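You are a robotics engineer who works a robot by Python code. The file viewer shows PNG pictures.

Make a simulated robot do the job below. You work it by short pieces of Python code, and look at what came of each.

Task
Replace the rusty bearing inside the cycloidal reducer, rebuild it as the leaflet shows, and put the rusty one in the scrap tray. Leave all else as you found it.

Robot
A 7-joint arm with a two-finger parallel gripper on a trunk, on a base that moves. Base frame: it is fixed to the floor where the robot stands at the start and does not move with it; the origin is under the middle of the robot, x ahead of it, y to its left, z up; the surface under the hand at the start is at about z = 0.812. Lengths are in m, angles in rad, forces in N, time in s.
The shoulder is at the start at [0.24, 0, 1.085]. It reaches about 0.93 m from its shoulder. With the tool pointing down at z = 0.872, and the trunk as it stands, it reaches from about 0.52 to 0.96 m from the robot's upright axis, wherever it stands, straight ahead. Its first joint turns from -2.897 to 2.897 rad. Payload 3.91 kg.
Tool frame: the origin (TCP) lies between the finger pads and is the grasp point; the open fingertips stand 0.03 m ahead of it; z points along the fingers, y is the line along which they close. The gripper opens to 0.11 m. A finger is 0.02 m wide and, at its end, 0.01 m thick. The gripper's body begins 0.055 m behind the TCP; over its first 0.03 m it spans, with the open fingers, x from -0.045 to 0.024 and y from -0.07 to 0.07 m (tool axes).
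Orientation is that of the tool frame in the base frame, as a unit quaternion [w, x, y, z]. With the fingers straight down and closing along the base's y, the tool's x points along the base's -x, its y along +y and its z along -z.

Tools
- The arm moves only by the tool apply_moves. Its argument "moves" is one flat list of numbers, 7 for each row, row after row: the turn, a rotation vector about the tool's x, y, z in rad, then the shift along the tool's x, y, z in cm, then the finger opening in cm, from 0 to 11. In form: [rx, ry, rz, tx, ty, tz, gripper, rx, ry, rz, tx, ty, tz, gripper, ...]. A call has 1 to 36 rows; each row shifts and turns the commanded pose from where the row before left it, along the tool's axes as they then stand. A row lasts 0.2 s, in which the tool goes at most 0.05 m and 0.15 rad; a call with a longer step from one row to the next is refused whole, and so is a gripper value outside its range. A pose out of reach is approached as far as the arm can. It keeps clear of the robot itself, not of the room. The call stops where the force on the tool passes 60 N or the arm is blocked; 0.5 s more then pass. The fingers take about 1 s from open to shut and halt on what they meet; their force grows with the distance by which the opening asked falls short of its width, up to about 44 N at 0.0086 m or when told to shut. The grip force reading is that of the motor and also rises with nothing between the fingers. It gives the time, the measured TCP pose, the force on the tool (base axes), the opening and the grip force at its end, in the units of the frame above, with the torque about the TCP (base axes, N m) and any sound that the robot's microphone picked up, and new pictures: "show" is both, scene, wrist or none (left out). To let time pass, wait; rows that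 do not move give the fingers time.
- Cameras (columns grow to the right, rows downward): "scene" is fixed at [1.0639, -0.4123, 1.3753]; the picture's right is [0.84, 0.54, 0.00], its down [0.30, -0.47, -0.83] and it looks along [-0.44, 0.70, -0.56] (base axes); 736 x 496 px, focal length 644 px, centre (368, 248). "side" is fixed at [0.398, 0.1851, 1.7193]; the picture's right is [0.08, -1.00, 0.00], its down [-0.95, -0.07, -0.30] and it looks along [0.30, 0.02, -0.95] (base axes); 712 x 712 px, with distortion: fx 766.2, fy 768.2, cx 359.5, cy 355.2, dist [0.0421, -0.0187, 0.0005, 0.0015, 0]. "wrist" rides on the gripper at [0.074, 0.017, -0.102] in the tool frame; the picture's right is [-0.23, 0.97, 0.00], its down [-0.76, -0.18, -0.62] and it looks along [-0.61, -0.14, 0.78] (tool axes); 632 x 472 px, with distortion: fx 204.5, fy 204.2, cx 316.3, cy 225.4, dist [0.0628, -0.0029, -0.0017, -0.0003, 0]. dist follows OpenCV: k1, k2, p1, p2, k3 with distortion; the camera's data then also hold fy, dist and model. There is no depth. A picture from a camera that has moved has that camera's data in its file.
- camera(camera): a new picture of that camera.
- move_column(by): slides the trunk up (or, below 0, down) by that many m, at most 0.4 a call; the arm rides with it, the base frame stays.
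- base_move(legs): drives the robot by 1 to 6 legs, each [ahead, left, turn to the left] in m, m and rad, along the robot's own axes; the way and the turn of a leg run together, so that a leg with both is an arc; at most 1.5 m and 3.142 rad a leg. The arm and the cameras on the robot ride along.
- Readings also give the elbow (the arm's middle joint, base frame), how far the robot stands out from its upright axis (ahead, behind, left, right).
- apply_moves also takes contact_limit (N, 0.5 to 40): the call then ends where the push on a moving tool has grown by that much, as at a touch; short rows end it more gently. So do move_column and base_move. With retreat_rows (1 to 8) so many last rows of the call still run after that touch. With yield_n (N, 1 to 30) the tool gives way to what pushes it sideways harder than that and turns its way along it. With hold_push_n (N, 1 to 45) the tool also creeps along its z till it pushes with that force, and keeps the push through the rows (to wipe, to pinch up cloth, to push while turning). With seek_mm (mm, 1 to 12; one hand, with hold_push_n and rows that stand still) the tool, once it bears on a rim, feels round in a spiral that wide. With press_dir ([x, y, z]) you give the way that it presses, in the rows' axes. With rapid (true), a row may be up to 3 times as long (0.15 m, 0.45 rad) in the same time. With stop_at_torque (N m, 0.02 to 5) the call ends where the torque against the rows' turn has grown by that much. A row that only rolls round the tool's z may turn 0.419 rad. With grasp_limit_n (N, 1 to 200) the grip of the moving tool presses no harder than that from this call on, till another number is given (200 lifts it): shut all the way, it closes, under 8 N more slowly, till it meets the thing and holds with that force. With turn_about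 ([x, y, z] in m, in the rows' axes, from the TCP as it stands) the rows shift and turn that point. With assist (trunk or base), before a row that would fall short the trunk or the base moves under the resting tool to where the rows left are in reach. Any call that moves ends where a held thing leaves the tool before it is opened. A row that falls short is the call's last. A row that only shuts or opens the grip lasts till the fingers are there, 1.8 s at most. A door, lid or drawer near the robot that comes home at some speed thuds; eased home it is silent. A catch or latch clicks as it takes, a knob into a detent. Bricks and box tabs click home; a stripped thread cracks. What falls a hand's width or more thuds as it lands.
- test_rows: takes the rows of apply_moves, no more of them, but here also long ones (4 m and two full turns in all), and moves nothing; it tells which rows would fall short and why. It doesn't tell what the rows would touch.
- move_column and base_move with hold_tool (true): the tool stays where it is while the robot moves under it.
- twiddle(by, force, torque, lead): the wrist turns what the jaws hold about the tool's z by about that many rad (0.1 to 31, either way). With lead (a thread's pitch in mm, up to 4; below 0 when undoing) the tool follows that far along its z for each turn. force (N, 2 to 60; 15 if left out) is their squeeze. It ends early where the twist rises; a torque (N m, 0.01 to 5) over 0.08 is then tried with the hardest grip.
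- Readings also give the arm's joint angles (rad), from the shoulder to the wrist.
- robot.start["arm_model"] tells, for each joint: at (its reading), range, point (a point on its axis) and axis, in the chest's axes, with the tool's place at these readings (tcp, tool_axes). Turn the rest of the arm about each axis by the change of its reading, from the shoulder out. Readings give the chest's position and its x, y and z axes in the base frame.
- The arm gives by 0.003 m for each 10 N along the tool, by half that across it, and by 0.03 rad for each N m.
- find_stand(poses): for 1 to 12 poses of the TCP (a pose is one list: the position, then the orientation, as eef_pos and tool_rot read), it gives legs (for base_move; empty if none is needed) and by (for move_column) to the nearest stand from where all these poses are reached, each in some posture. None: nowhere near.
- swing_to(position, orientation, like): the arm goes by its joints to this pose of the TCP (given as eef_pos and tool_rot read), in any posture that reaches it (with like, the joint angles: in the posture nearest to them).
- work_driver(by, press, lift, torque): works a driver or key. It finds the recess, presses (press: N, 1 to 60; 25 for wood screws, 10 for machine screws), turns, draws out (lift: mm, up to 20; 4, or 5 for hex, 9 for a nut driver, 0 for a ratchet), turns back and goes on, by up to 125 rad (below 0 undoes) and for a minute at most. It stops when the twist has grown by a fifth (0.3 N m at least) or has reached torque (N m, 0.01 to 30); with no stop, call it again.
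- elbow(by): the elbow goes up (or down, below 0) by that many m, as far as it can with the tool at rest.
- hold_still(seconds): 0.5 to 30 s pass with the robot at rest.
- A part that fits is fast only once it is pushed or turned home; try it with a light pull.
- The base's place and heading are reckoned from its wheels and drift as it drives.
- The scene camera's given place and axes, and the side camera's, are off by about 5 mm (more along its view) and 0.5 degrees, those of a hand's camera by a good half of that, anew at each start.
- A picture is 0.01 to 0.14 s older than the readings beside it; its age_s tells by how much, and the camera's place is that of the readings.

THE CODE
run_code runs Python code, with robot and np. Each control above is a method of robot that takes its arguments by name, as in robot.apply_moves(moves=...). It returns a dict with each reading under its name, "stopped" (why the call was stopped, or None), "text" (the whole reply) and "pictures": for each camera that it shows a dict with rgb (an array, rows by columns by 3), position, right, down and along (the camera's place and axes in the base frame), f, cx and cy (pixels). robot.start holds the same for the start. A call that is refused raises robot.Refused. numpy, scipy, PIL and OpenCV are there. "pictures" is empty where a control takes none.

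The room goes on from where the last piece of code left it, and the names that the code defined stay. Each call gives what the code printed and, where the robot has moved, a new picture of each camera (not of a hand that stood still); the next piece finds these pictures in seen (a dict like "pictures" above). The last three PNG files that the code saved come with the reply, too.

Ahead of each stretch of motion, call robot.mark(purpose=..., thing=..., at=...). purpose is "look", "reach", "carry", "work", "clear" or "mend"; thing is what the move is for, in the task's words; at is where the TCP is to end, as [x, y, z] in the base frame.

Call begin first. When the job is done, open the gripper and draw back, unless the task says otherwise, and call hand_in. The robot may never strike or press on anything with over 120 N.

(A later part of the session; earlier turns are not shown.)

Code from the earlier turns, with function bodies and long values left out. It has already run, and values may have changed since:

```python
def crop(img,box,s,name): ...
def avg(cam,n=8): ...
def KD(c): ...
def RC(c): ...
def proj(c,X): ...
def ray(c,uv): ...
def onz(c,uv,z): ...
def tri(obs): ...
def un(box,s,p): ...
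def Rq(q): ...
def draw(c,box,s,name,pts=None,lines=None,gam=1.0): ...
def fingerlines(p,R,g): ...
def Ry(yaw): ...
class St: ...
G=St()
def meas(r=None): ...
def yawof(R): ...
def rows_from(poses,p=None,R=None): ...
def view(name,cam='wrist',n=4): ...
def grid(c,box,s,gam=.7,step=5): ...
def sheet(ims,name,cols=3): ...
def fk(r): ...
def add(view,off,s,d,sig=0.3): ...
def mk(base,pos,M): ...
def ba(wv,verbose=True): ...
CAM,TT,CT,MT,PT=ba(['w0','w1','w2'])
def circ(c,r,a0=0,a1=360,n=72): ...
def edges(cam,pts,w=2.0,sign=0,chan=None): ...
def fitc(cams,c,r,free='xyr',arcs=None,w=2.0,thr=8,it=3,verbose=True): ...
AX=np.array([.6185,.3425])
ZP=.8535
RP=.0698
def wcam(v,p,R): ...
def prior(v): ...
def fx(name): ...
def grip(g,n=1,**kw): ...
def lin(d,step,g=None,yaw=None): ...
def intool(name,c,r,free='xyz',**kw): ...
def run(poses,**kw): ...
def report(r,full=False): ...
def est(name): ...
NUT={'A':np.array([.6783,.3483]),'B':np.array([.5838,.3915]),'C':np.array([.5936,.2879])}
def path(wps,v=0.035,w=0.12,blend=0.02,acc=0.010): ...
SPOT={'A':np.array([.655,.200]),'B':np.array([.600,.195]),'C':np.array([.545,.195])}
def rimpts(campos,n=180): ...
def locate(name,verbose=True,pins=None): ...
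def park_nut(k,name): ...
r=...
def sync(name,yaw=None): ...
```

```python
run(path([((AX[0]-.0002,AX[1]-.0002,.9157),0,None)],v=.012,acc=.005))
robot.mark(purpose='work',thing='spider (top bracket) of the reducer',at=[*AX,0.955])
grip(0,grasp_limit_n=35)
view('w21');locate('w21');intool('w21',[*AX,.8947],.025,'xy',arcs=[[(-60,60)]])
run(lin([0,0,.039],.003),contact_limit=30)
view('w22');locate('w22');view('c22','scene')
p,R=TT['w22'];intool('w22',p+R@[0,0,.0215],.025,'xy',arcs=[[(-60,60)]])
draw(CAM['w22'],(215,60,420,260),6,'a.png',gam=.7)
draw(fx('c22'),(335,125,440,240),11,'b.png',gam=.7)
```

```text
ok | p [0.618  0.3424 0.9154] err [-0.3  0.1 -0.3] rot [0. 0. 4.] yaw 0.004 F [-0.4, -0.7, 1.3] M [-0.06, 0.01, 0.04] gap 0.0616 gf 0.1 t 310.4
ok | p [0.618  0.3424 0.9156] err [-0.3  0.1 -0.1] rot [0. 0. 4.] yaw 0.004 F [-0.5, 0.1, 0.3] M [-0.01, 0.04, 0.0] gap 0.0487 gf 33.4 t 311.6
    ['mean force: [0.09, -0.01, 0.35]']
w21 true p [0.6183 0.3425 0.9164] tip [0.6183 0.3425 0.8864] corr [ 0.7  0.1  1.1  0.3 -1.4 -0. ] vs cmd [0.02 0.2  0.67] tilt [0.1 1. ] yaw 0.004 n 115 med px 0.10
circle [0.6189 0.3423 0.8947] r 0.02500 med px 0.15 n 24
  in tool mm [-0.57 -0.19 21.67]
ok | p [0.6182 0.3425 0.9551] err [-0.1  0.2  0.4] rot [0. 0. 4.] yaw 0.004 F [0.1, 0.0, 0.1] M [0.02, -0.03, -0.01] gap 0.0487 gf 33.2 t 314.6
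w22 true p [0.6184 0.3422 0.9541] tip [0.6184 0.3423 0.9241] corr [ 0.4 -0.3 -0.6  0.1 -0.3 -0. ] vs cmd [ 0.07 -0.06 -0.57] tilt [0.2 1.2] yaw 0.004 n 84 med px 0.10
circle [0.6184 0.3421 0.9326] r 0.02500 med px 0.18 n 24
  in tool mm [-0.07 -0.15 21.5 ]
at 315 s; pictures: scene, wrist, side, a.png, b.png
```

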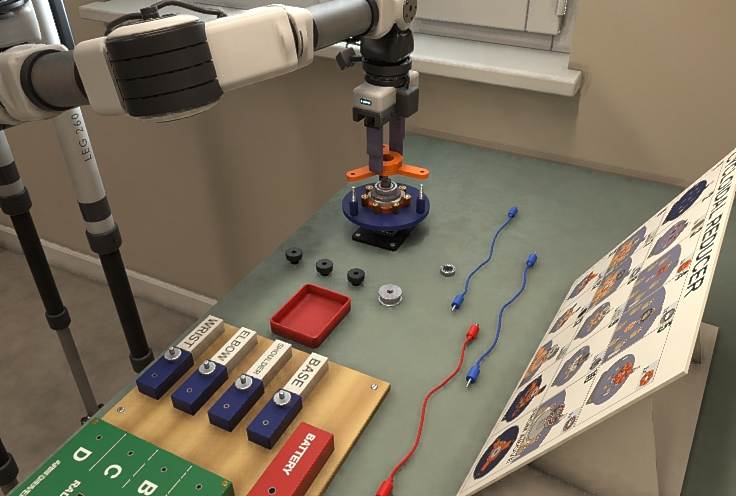

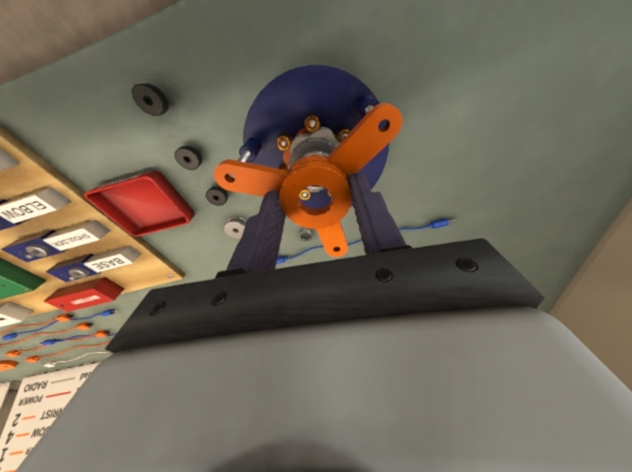

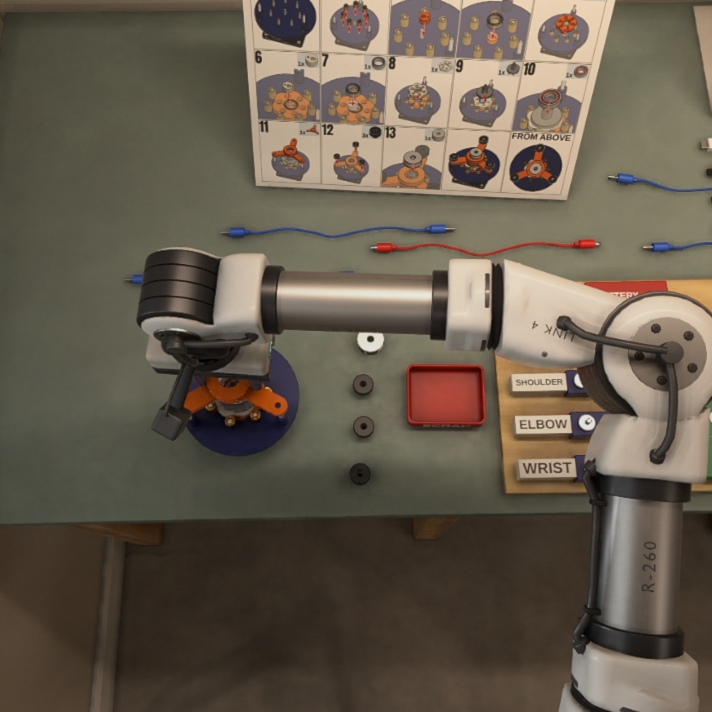

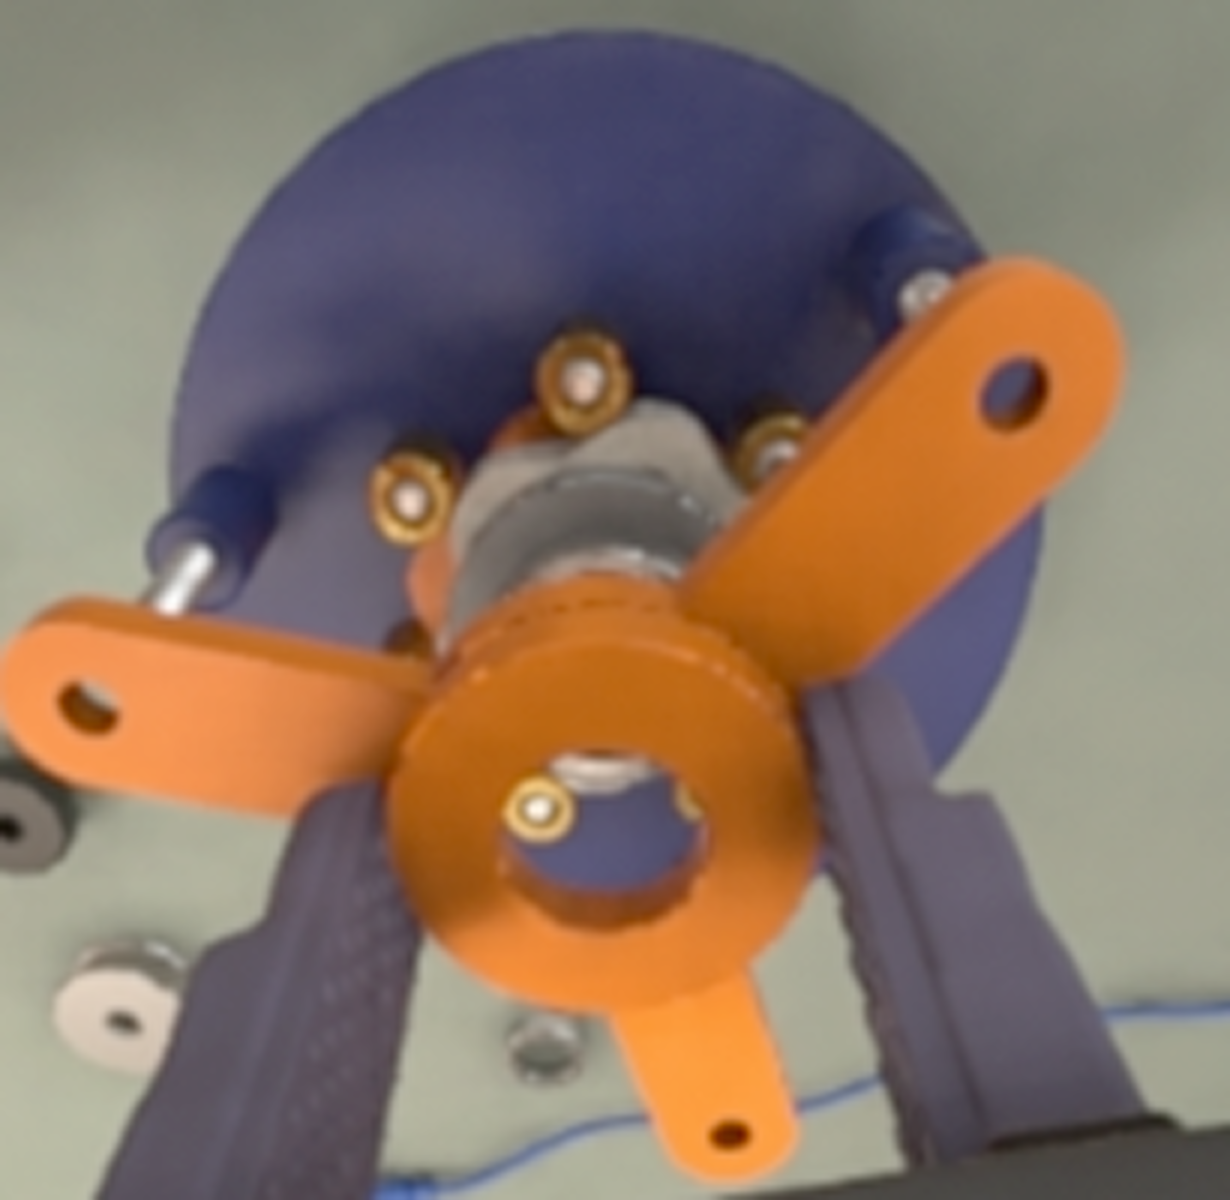

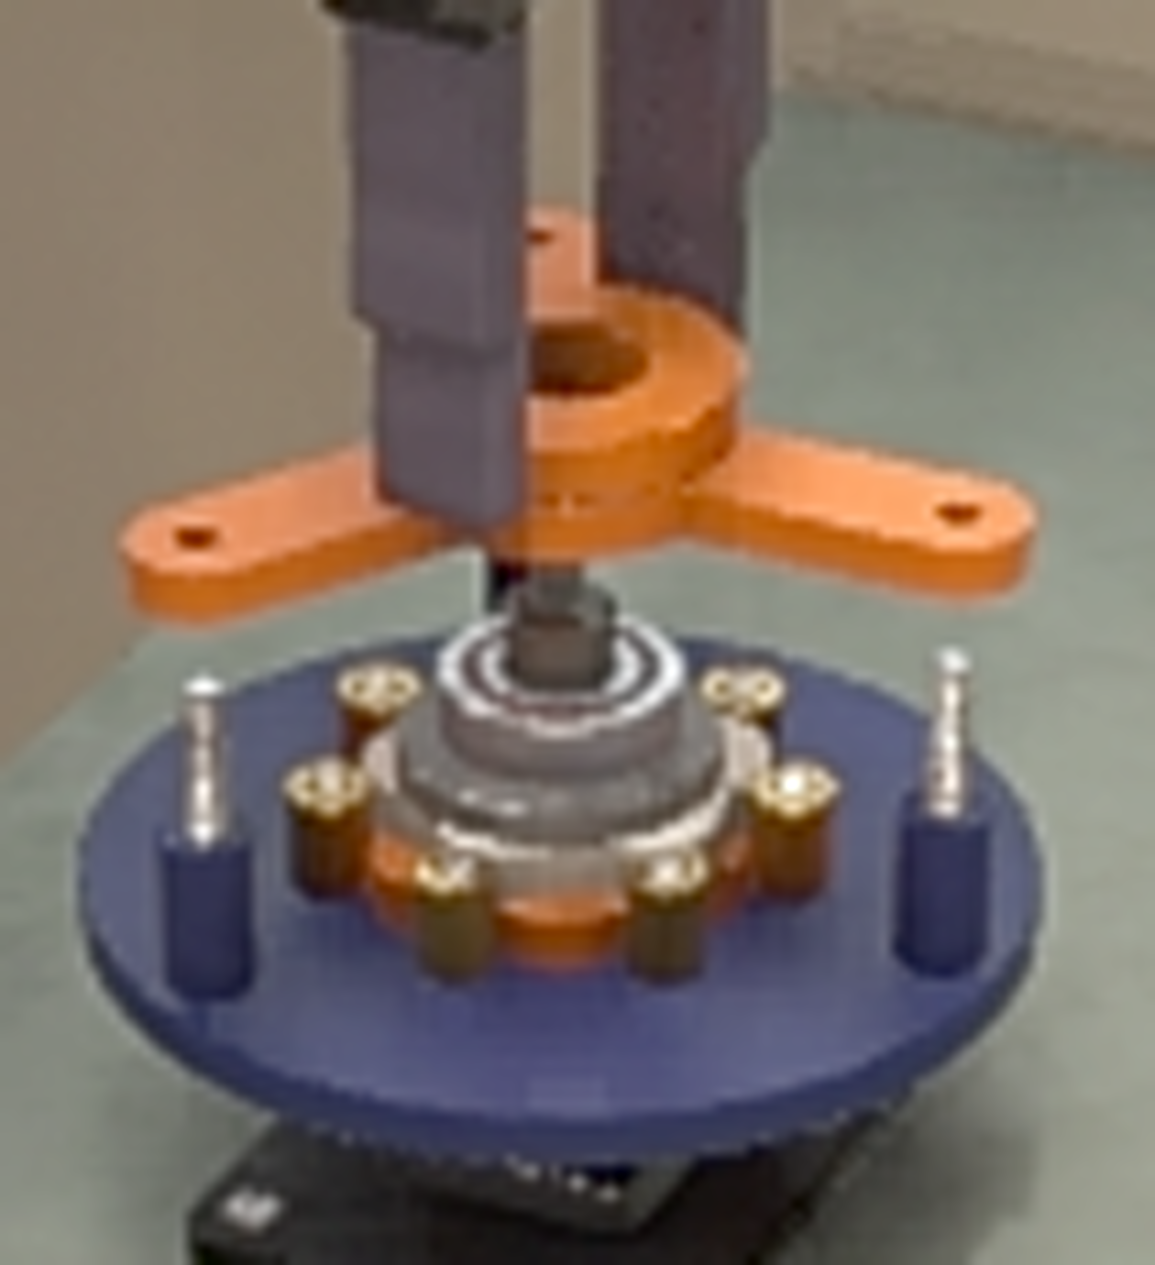

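```python
SPI=np.array([.565,.535])
robot.mark(purpose='carry',thing='spider (top bracket) of the reducer',at=[*SPI,0.840])
run(path([((AX[0]-.003,AX[1]+.01,.968),0,None),((*SPI,.962),0,None),((*SPI,.8465),0,None)],blend=.03))
run(lin([0,0,-.012],.0012),contact_limit=2.5)
view('w23');est('w23');view('c23','scene');view('s23','side')
if G.last['stopped']:
    robot.mark(purpose='clear',thing='spider (top bracket) of the reducer',at=[*SPI,0.88])
    SPIZ=G.p[2]
    grip(6.0)
    view('w24');est('w24')
    for n in ['w23','w24']:
        p,R=TT[n];intool(n,p+R@[0,0,.0215],.025,'xy',arcs=[[(-60,60)]])
draw(fx('c23'),(335,150,440,240),12,'b.png',gam=.7)
```

```text
ok | p [0.5649 0.535  0.8467] err [-0.1  0.   0.2] rot [0. 0. 4.] yaw 0.004 F [0.6, 0.2, 0.5] M [-0.02, 0.02, 0.01] gap 0.0487 gf 32.4 t 317.6
STOP | p [0.5642 0.5357 0.8377] err [-0.8  0.7  0. ] rot [0. 0. 4.] yaw 0.004 F [0.8, 0.5, 0.0] M [0.02, -0.05, -0.04] gap 0.0487 gf 32.4 t 320.1
    ["stopped in row 10: the force on the tool changed by as much as was asked; the commanded pose now lies on the row's line, as far along as the tool got"]
ok | p [0.5642 0.5357 0.8377] err [-0.8  0.7  0. ] rot [0. 0. 4.] yaw 0.004 F [0.1, 0.7, -0.8] M [0.0, -0.04, -0.01] gap 0.0598 gf 0.0 t 320.9
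    ['mean force: [-0.07, -0.16, -0.12]']
circle [0.5647 0.5359 0.8162] r 0.02500 med px 0.08 n 17
  in tool mm [-0.3  -0.16 21.5 ]
circle [0.5647 0.536  0.8162] r 0.02500 med px 0.10 n 17
  in tool mm [-0.32 -0.12 21.5 ]
at 321 s; pictures: scene, wrist, side, b.png
```

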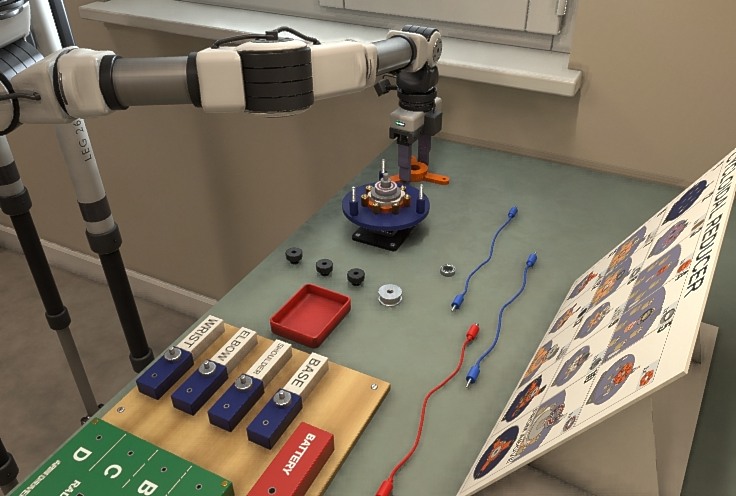

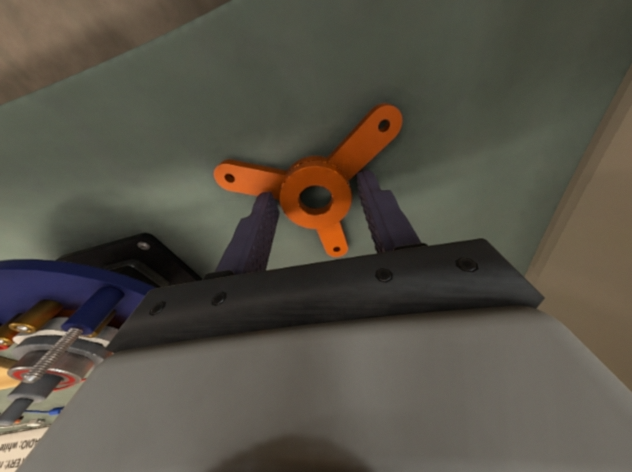

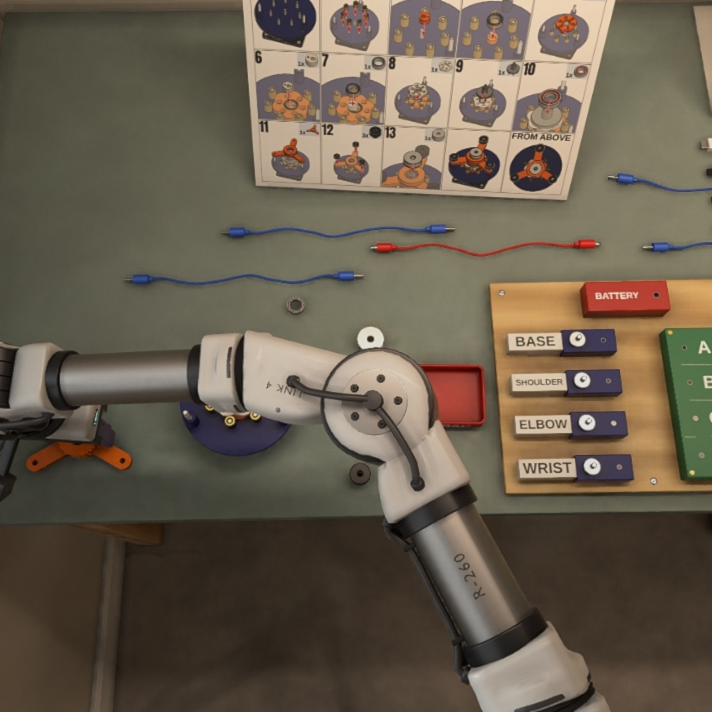

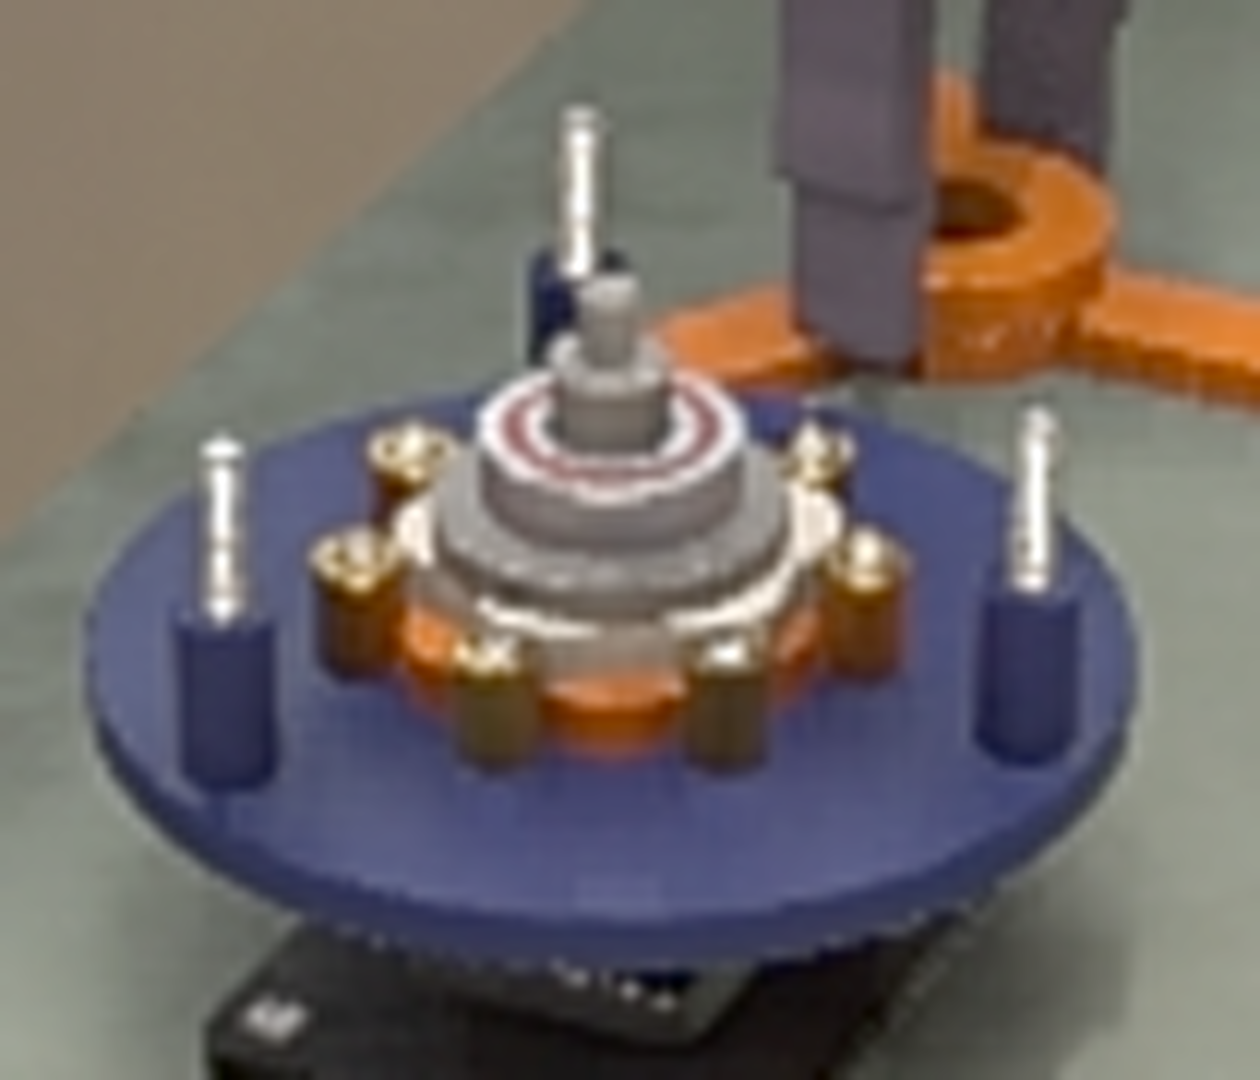

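```python
robot.mark(purpose='reach',thing='output plate with its big bearing',at=[*AX,0.916])
run(path([((*SPI,.90),0,None),((.575,.50,.96),0,3.0),((*AX,.962),0,None),((*AX,.945),0,None)],blend=.025,acc=.009))
view('w25');locate('w25');view('c25','scene')
p,R=TT['w25']
c23=fx('c23')
cB,rB=fitc([CAM['w25'],c23],[*AX,.884],.0175,'xyzr',arcs=[[(100,260)],None],w=1.5)
cO,rO=fitc([CAM['w25'],c23],[*AX,.873],.023,'zr',arcs=[[(100,260)],[(-140,20)]],w=1.5)
L=[circ(cB,rB),circ(cO,rO),circ([*AX,.8945],.0075),circ([*AX,.906],.004)]
draw(CAM['w25'],(255,100,380,230),10,'a.png',lines=L,gam=.7)
draw(c23,(355,160,420,225),16,'b.png',lines=L,gam=.7)
```

```text
ok | p [0.6183 0.3418 0.9448] err [-0.2 -0.7 -0.2] rot [ 2.  2. -6.] yaw -0.006 F [0.4, 0.6, 0.1] M [0.02, 0.0, 0.03] gap 0.0298 gf 0.0 t 324.0
w25 true p [0.6182 0.3426 0.9456] tip [0.6182 0.3427 0.9156] corr [-0.7  0.2  0.8  0.5 -0.6 -0. ] vs cmd [-0.25  0.11  0.59] tilt [-2.  3.] yaw -0.005 n 141 med px 0.10
circle [0.6183 0.3423 0.8837] r 0.01724 med px 0.20 n 98
circle [0.6185 0.3425 0.8733] r 0.02473 med px 0.19 n 52
at 324 s; pictures: scene, wrist, side, a.png, b.png
```

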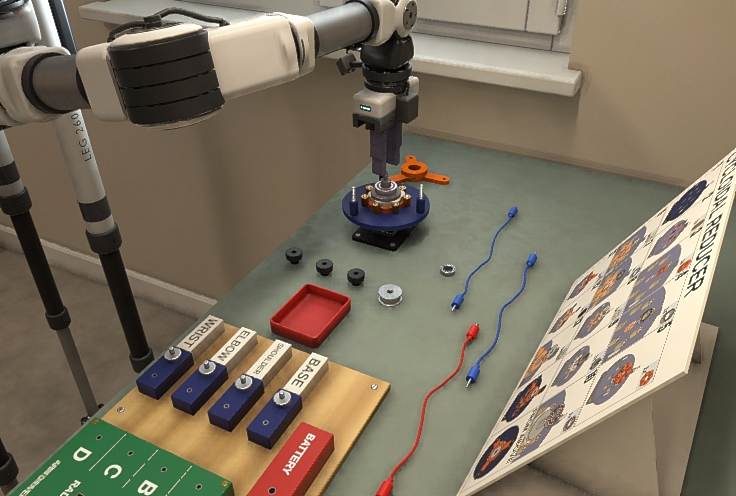

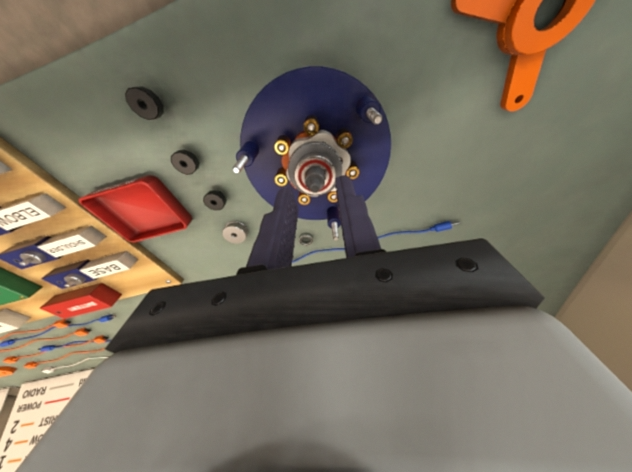

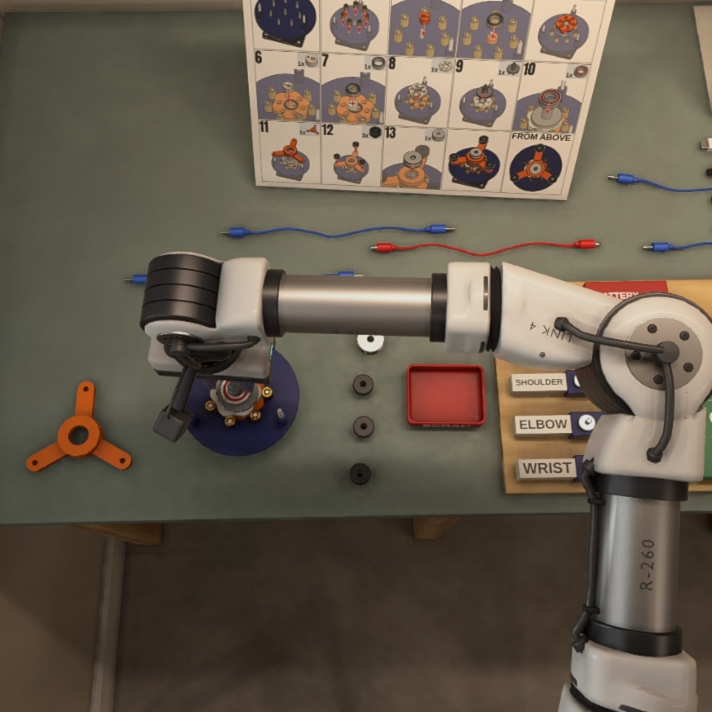

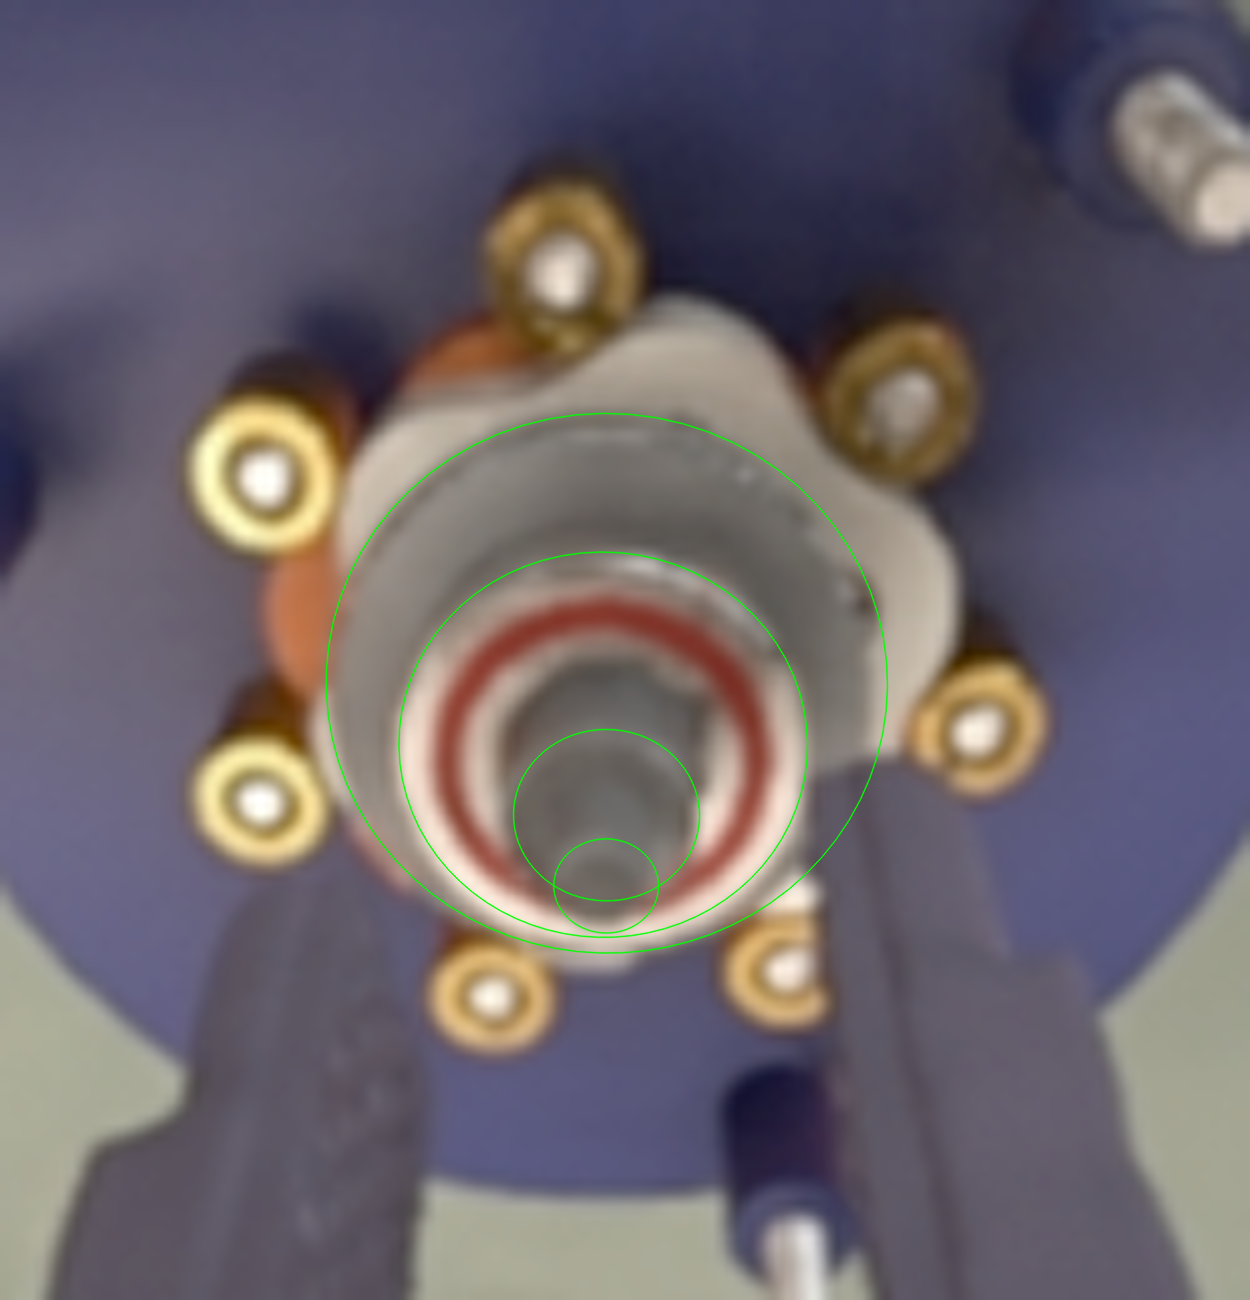

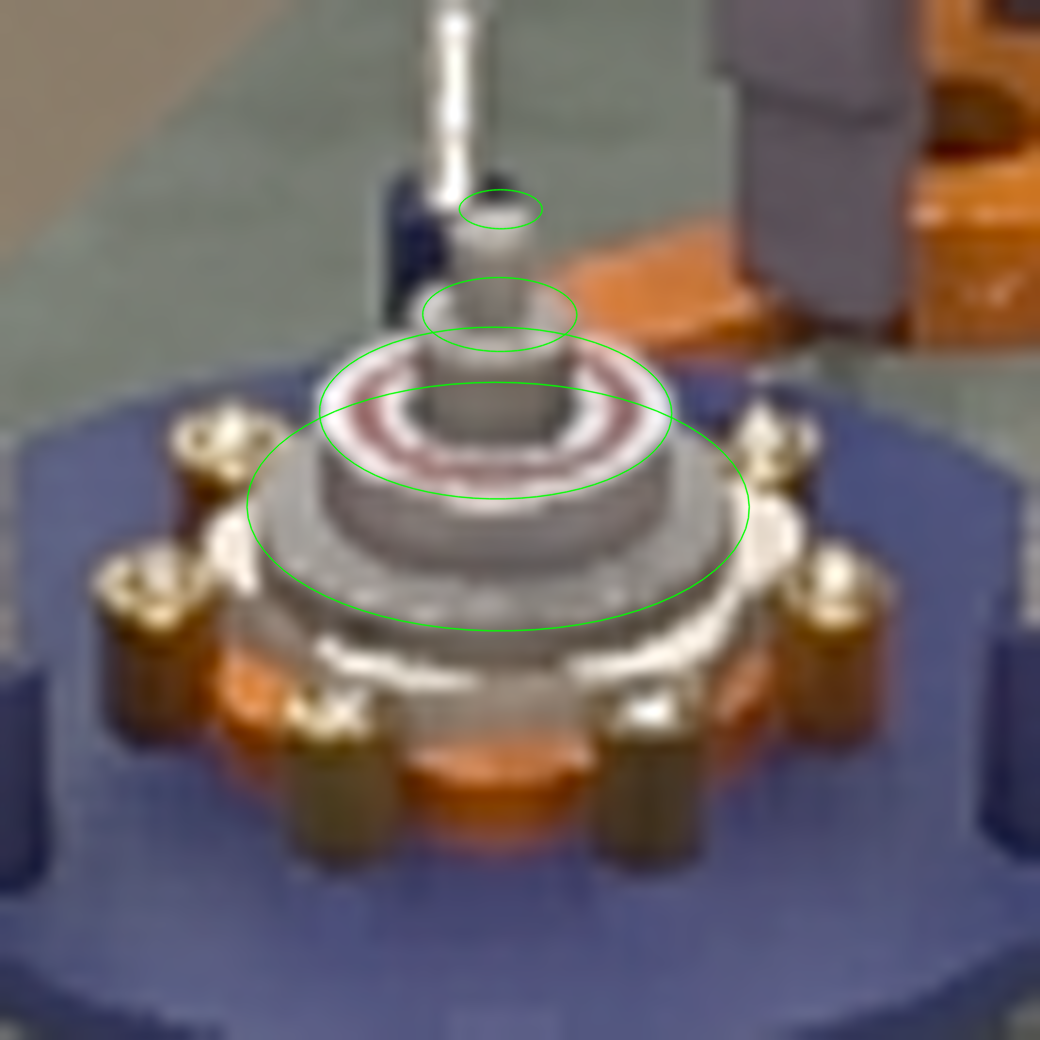

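```python
run(path([((AX[0],AX[1],.9147),0,None)],v=.012,acc=.005))
robot.mark(purpose='work',thing='output plate with its big bearing',at=[*AX,0.945])
grip(0,grasp_limit_n=30)
view('w26');locate('w26');intool('w26',cB,rB,'xy',arcs=[[(120,240)]])
run(lin([0,0,.030],.0025),contact_limit=20)
view('w27');locate('w27');view('c27','scene')
p,R=TT['w27'];intool('w27',p+R@[0,0,.0315],rB,'xy',arcs=[[(120,240)]])
draw(CAM['w27'],(255,100,380,230),10,'a.png',gam=.7)
draw(fx('c27'),(350,145,425,225),15,'b.png',gam=.7)
```

```text
ok | p [0.6181 0.3433 0.9164] err [-0.4  0.8  1.7] rot [ 2.  2. -6.] yaw -0.006 F [-0.8, -0.4, 3.3] M [-0.05, 0.02, 0.03] gap 0.0298 gf 0.2 t 325.1
ok | p [0.6178 0.3432 0.9164] err [-0.7  0.7  1.7] rot [ 0. -4.  0.] yaw -0.000 F [0.4, 0.1, 4.8] M [-0.03, -0.02, 0.02] gap 0.0151 gf 24.9 t 327.1
    ['mean force: [0.25, -0.74, 4.67]']
w26 true p [0.6179 0.3422 0.9162] tip [0.6181 0.3422 0.8862] corr [ 0.5 -0.3  0.1  0.7 -1.5 -0. ] vs cmd [-0.56 -0.34  1.51] tilt [4.1 1.8] yaw 0.001 n 143 med px 0.10
circle [0.6181 0.342  0.8837] r 0.01724 med px 0.12 n 22
  in tool mm [-0.03 -0.18 32.48]
ok | p [0.6164 0.3439 0.9448] err [-2.1  1.4  0.1] rot [ 0. -2.  2.] yaw 0.002 F [-0.4, -0.6, -0.6] M [0.01, -0.03, 0.01] gap 0.015 gf 25.8 t 330.0
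w27 true p [0.6187 0.3426 0.9442] tip [0.6188 0.3427 0.9142] corr [ 1.1 -1.  -0.1  0.4 -0.9 -0. ] vs cmd [ 0.21  0.09 -0.53] tilt [3.3 2.2] yaw 0.003 n 145 med px 0.10
circle [0.6183 0.3424 0.9127] r 0.01724 med px 0.12 n 21
  in tool mm [ 0.47 -0.22 31.5 ]
at 330 s; pictures: scene, wrist, side, a.png, b.png
```

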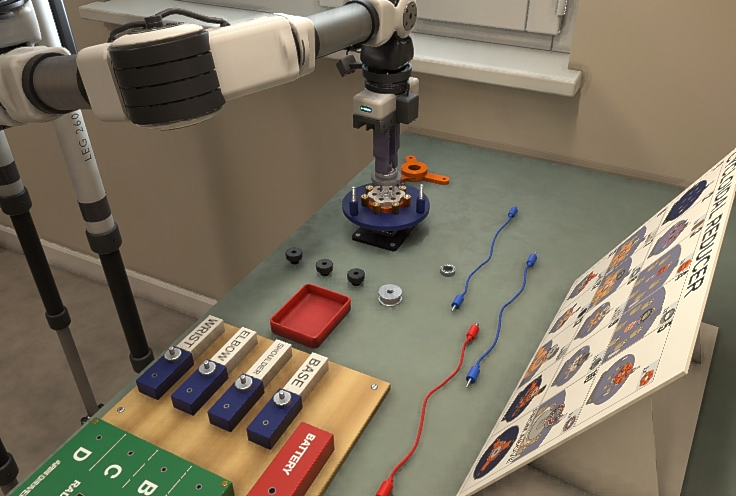

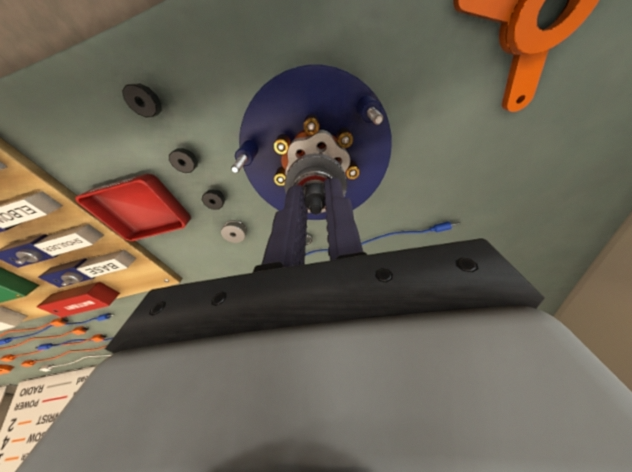

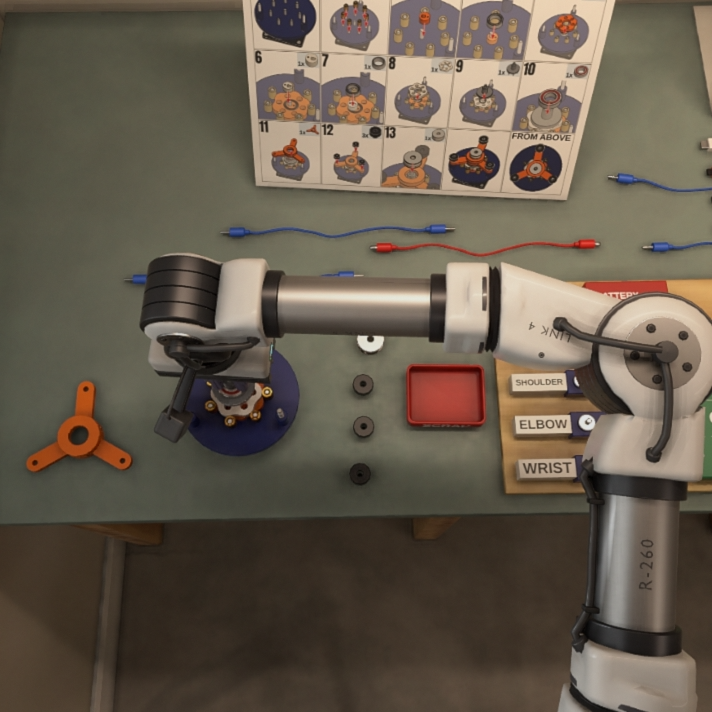

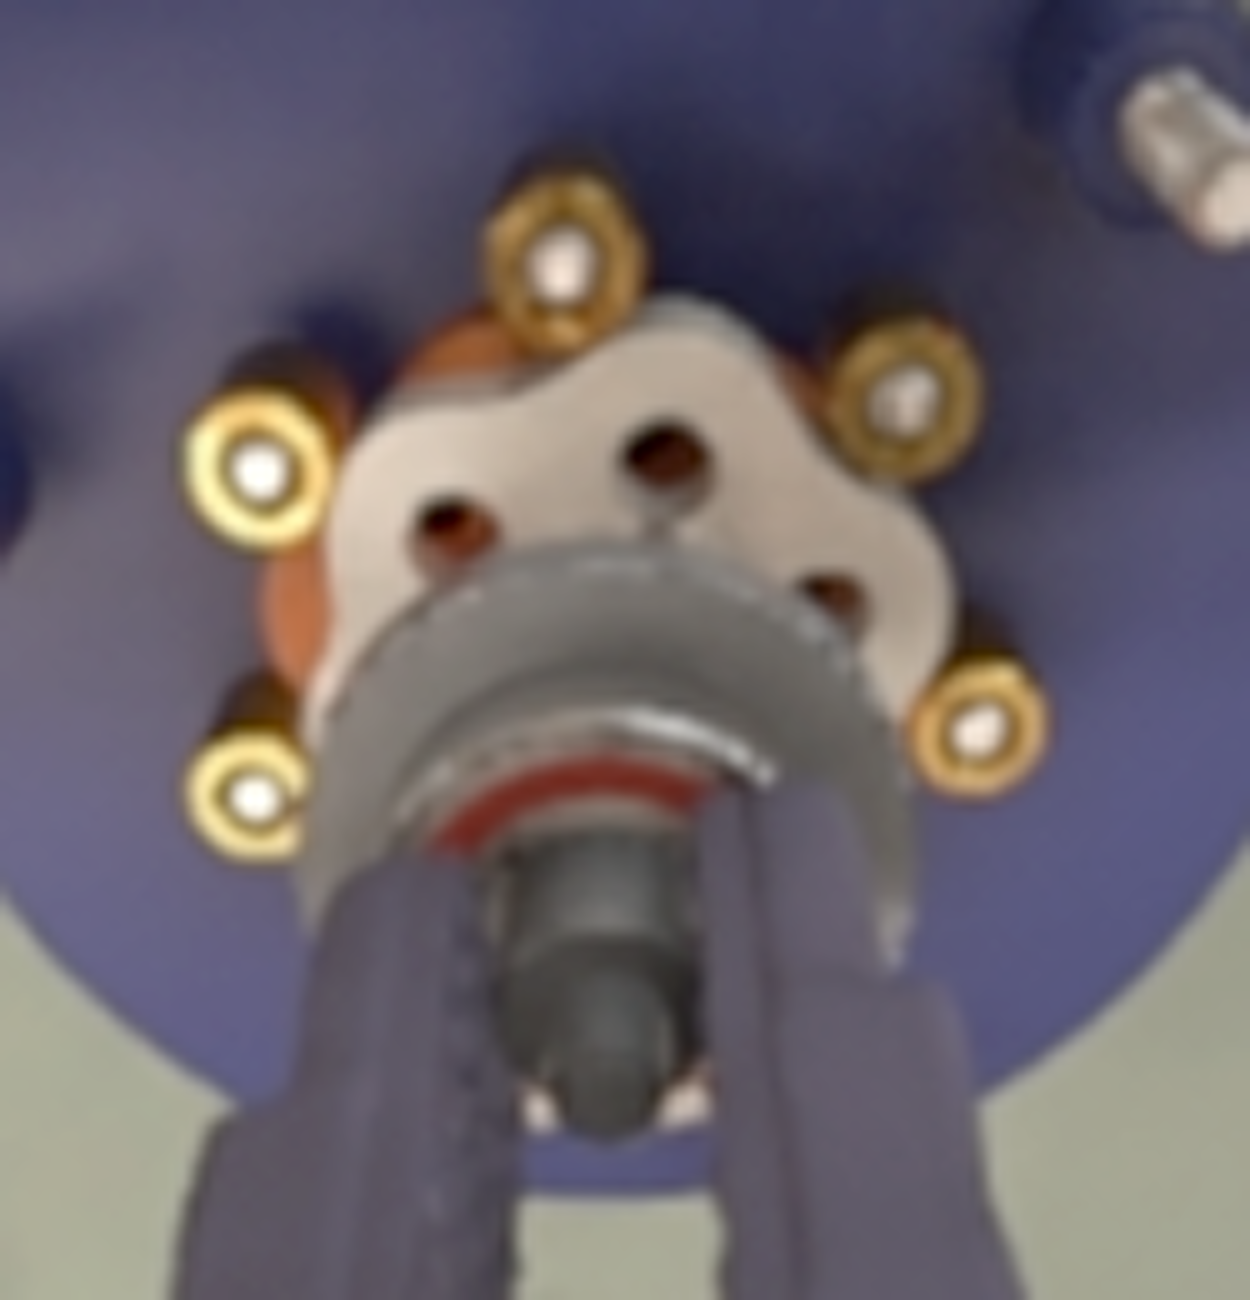

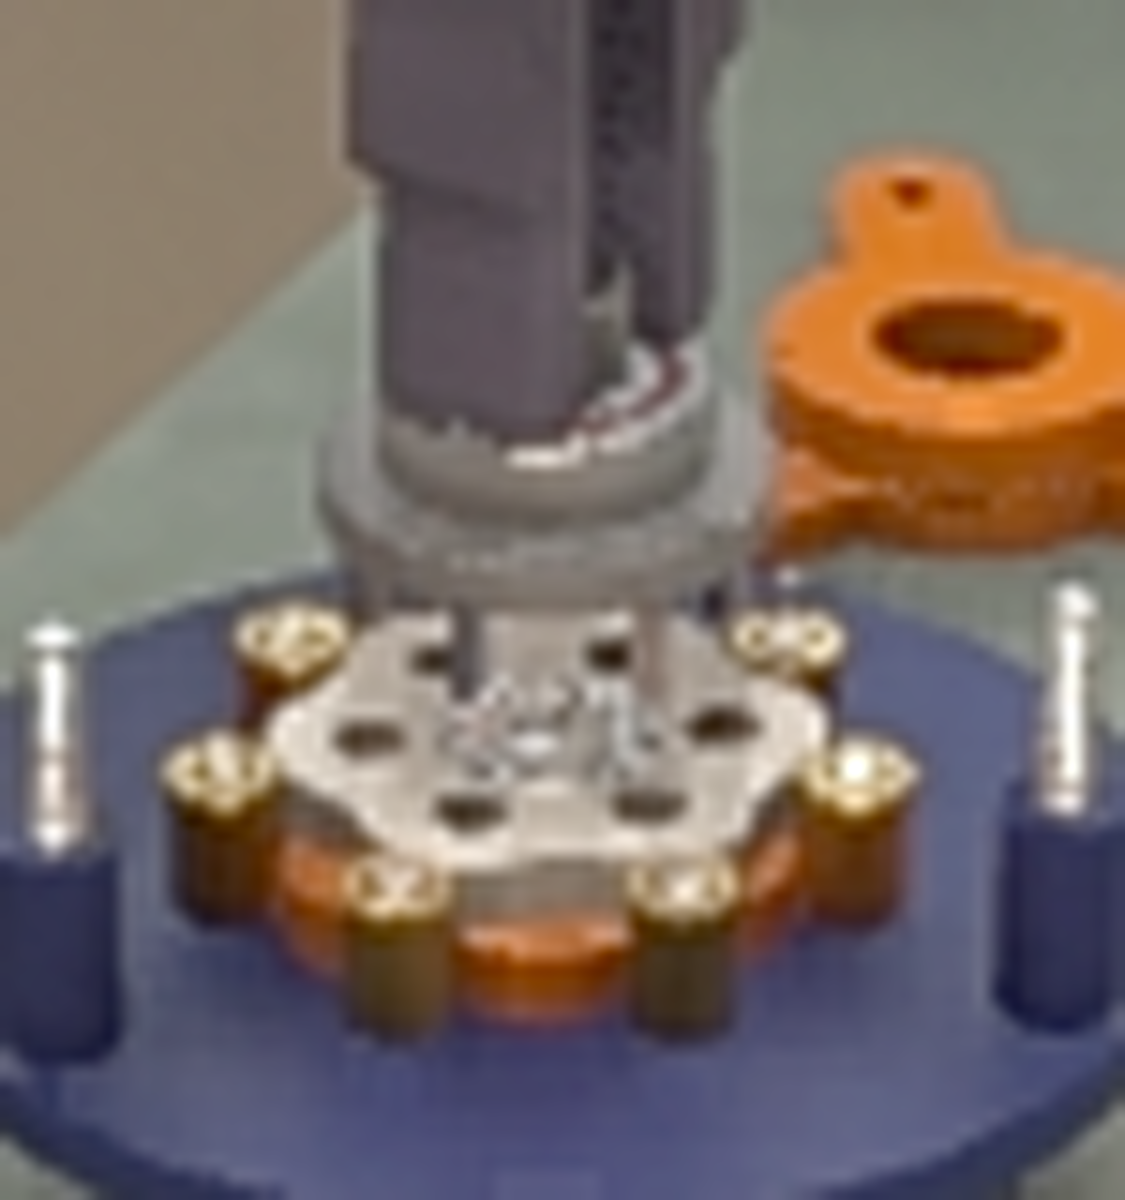

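```python
OUT=np.array([.700,.520])
robot.mark(purpose='carry',thing='output plate with its big bearing',at=[*OUT,0.859])
run(path([((*AX,.975),0,None),((*OUT,.972),0,None),((*OUT,.868),0,None)],blend=.02,acc=.008))
run(lin([0,0,-.016],.0012),contact_limit=2.5)
view('w28');est('w28');view('c28','scene',8);view('s28','side',8)
draw(fx('c28'),(355,170,420,225),18,'a.png',gam=.9)
draw(fx('c28'),(450,150,520,230),14,'b.png',gam=.7)
```

```text
ok | p [0.7004 0.5201 0.8673] err [ 0.4  0.1 -0.7] rot [ 0. -2.  0.] yaw -0.000 F [-0.1, 0.7, -0.4] M [-0.01, 0.0, -0.03] gap 0.015 gf 25.2 t 333.1
STOP | p [0.6986 0.5196 0.8611] err [-1.4 -0.4  0. ] rot [ 0. -2.  0.] yaw -0.000 F [-0.4, 0.1, -0.3] M [-0.02, -0.01, 0.04] gap 0.015 gf 25.0 t 335.7
    ["stopped in row 10: the force on the tool changed by as much as was asked; the commanded pose now lies on the row's line, as far along as the tool got"]
at 336 s; pictures: scene, wrist, side, a.png, b.png
```

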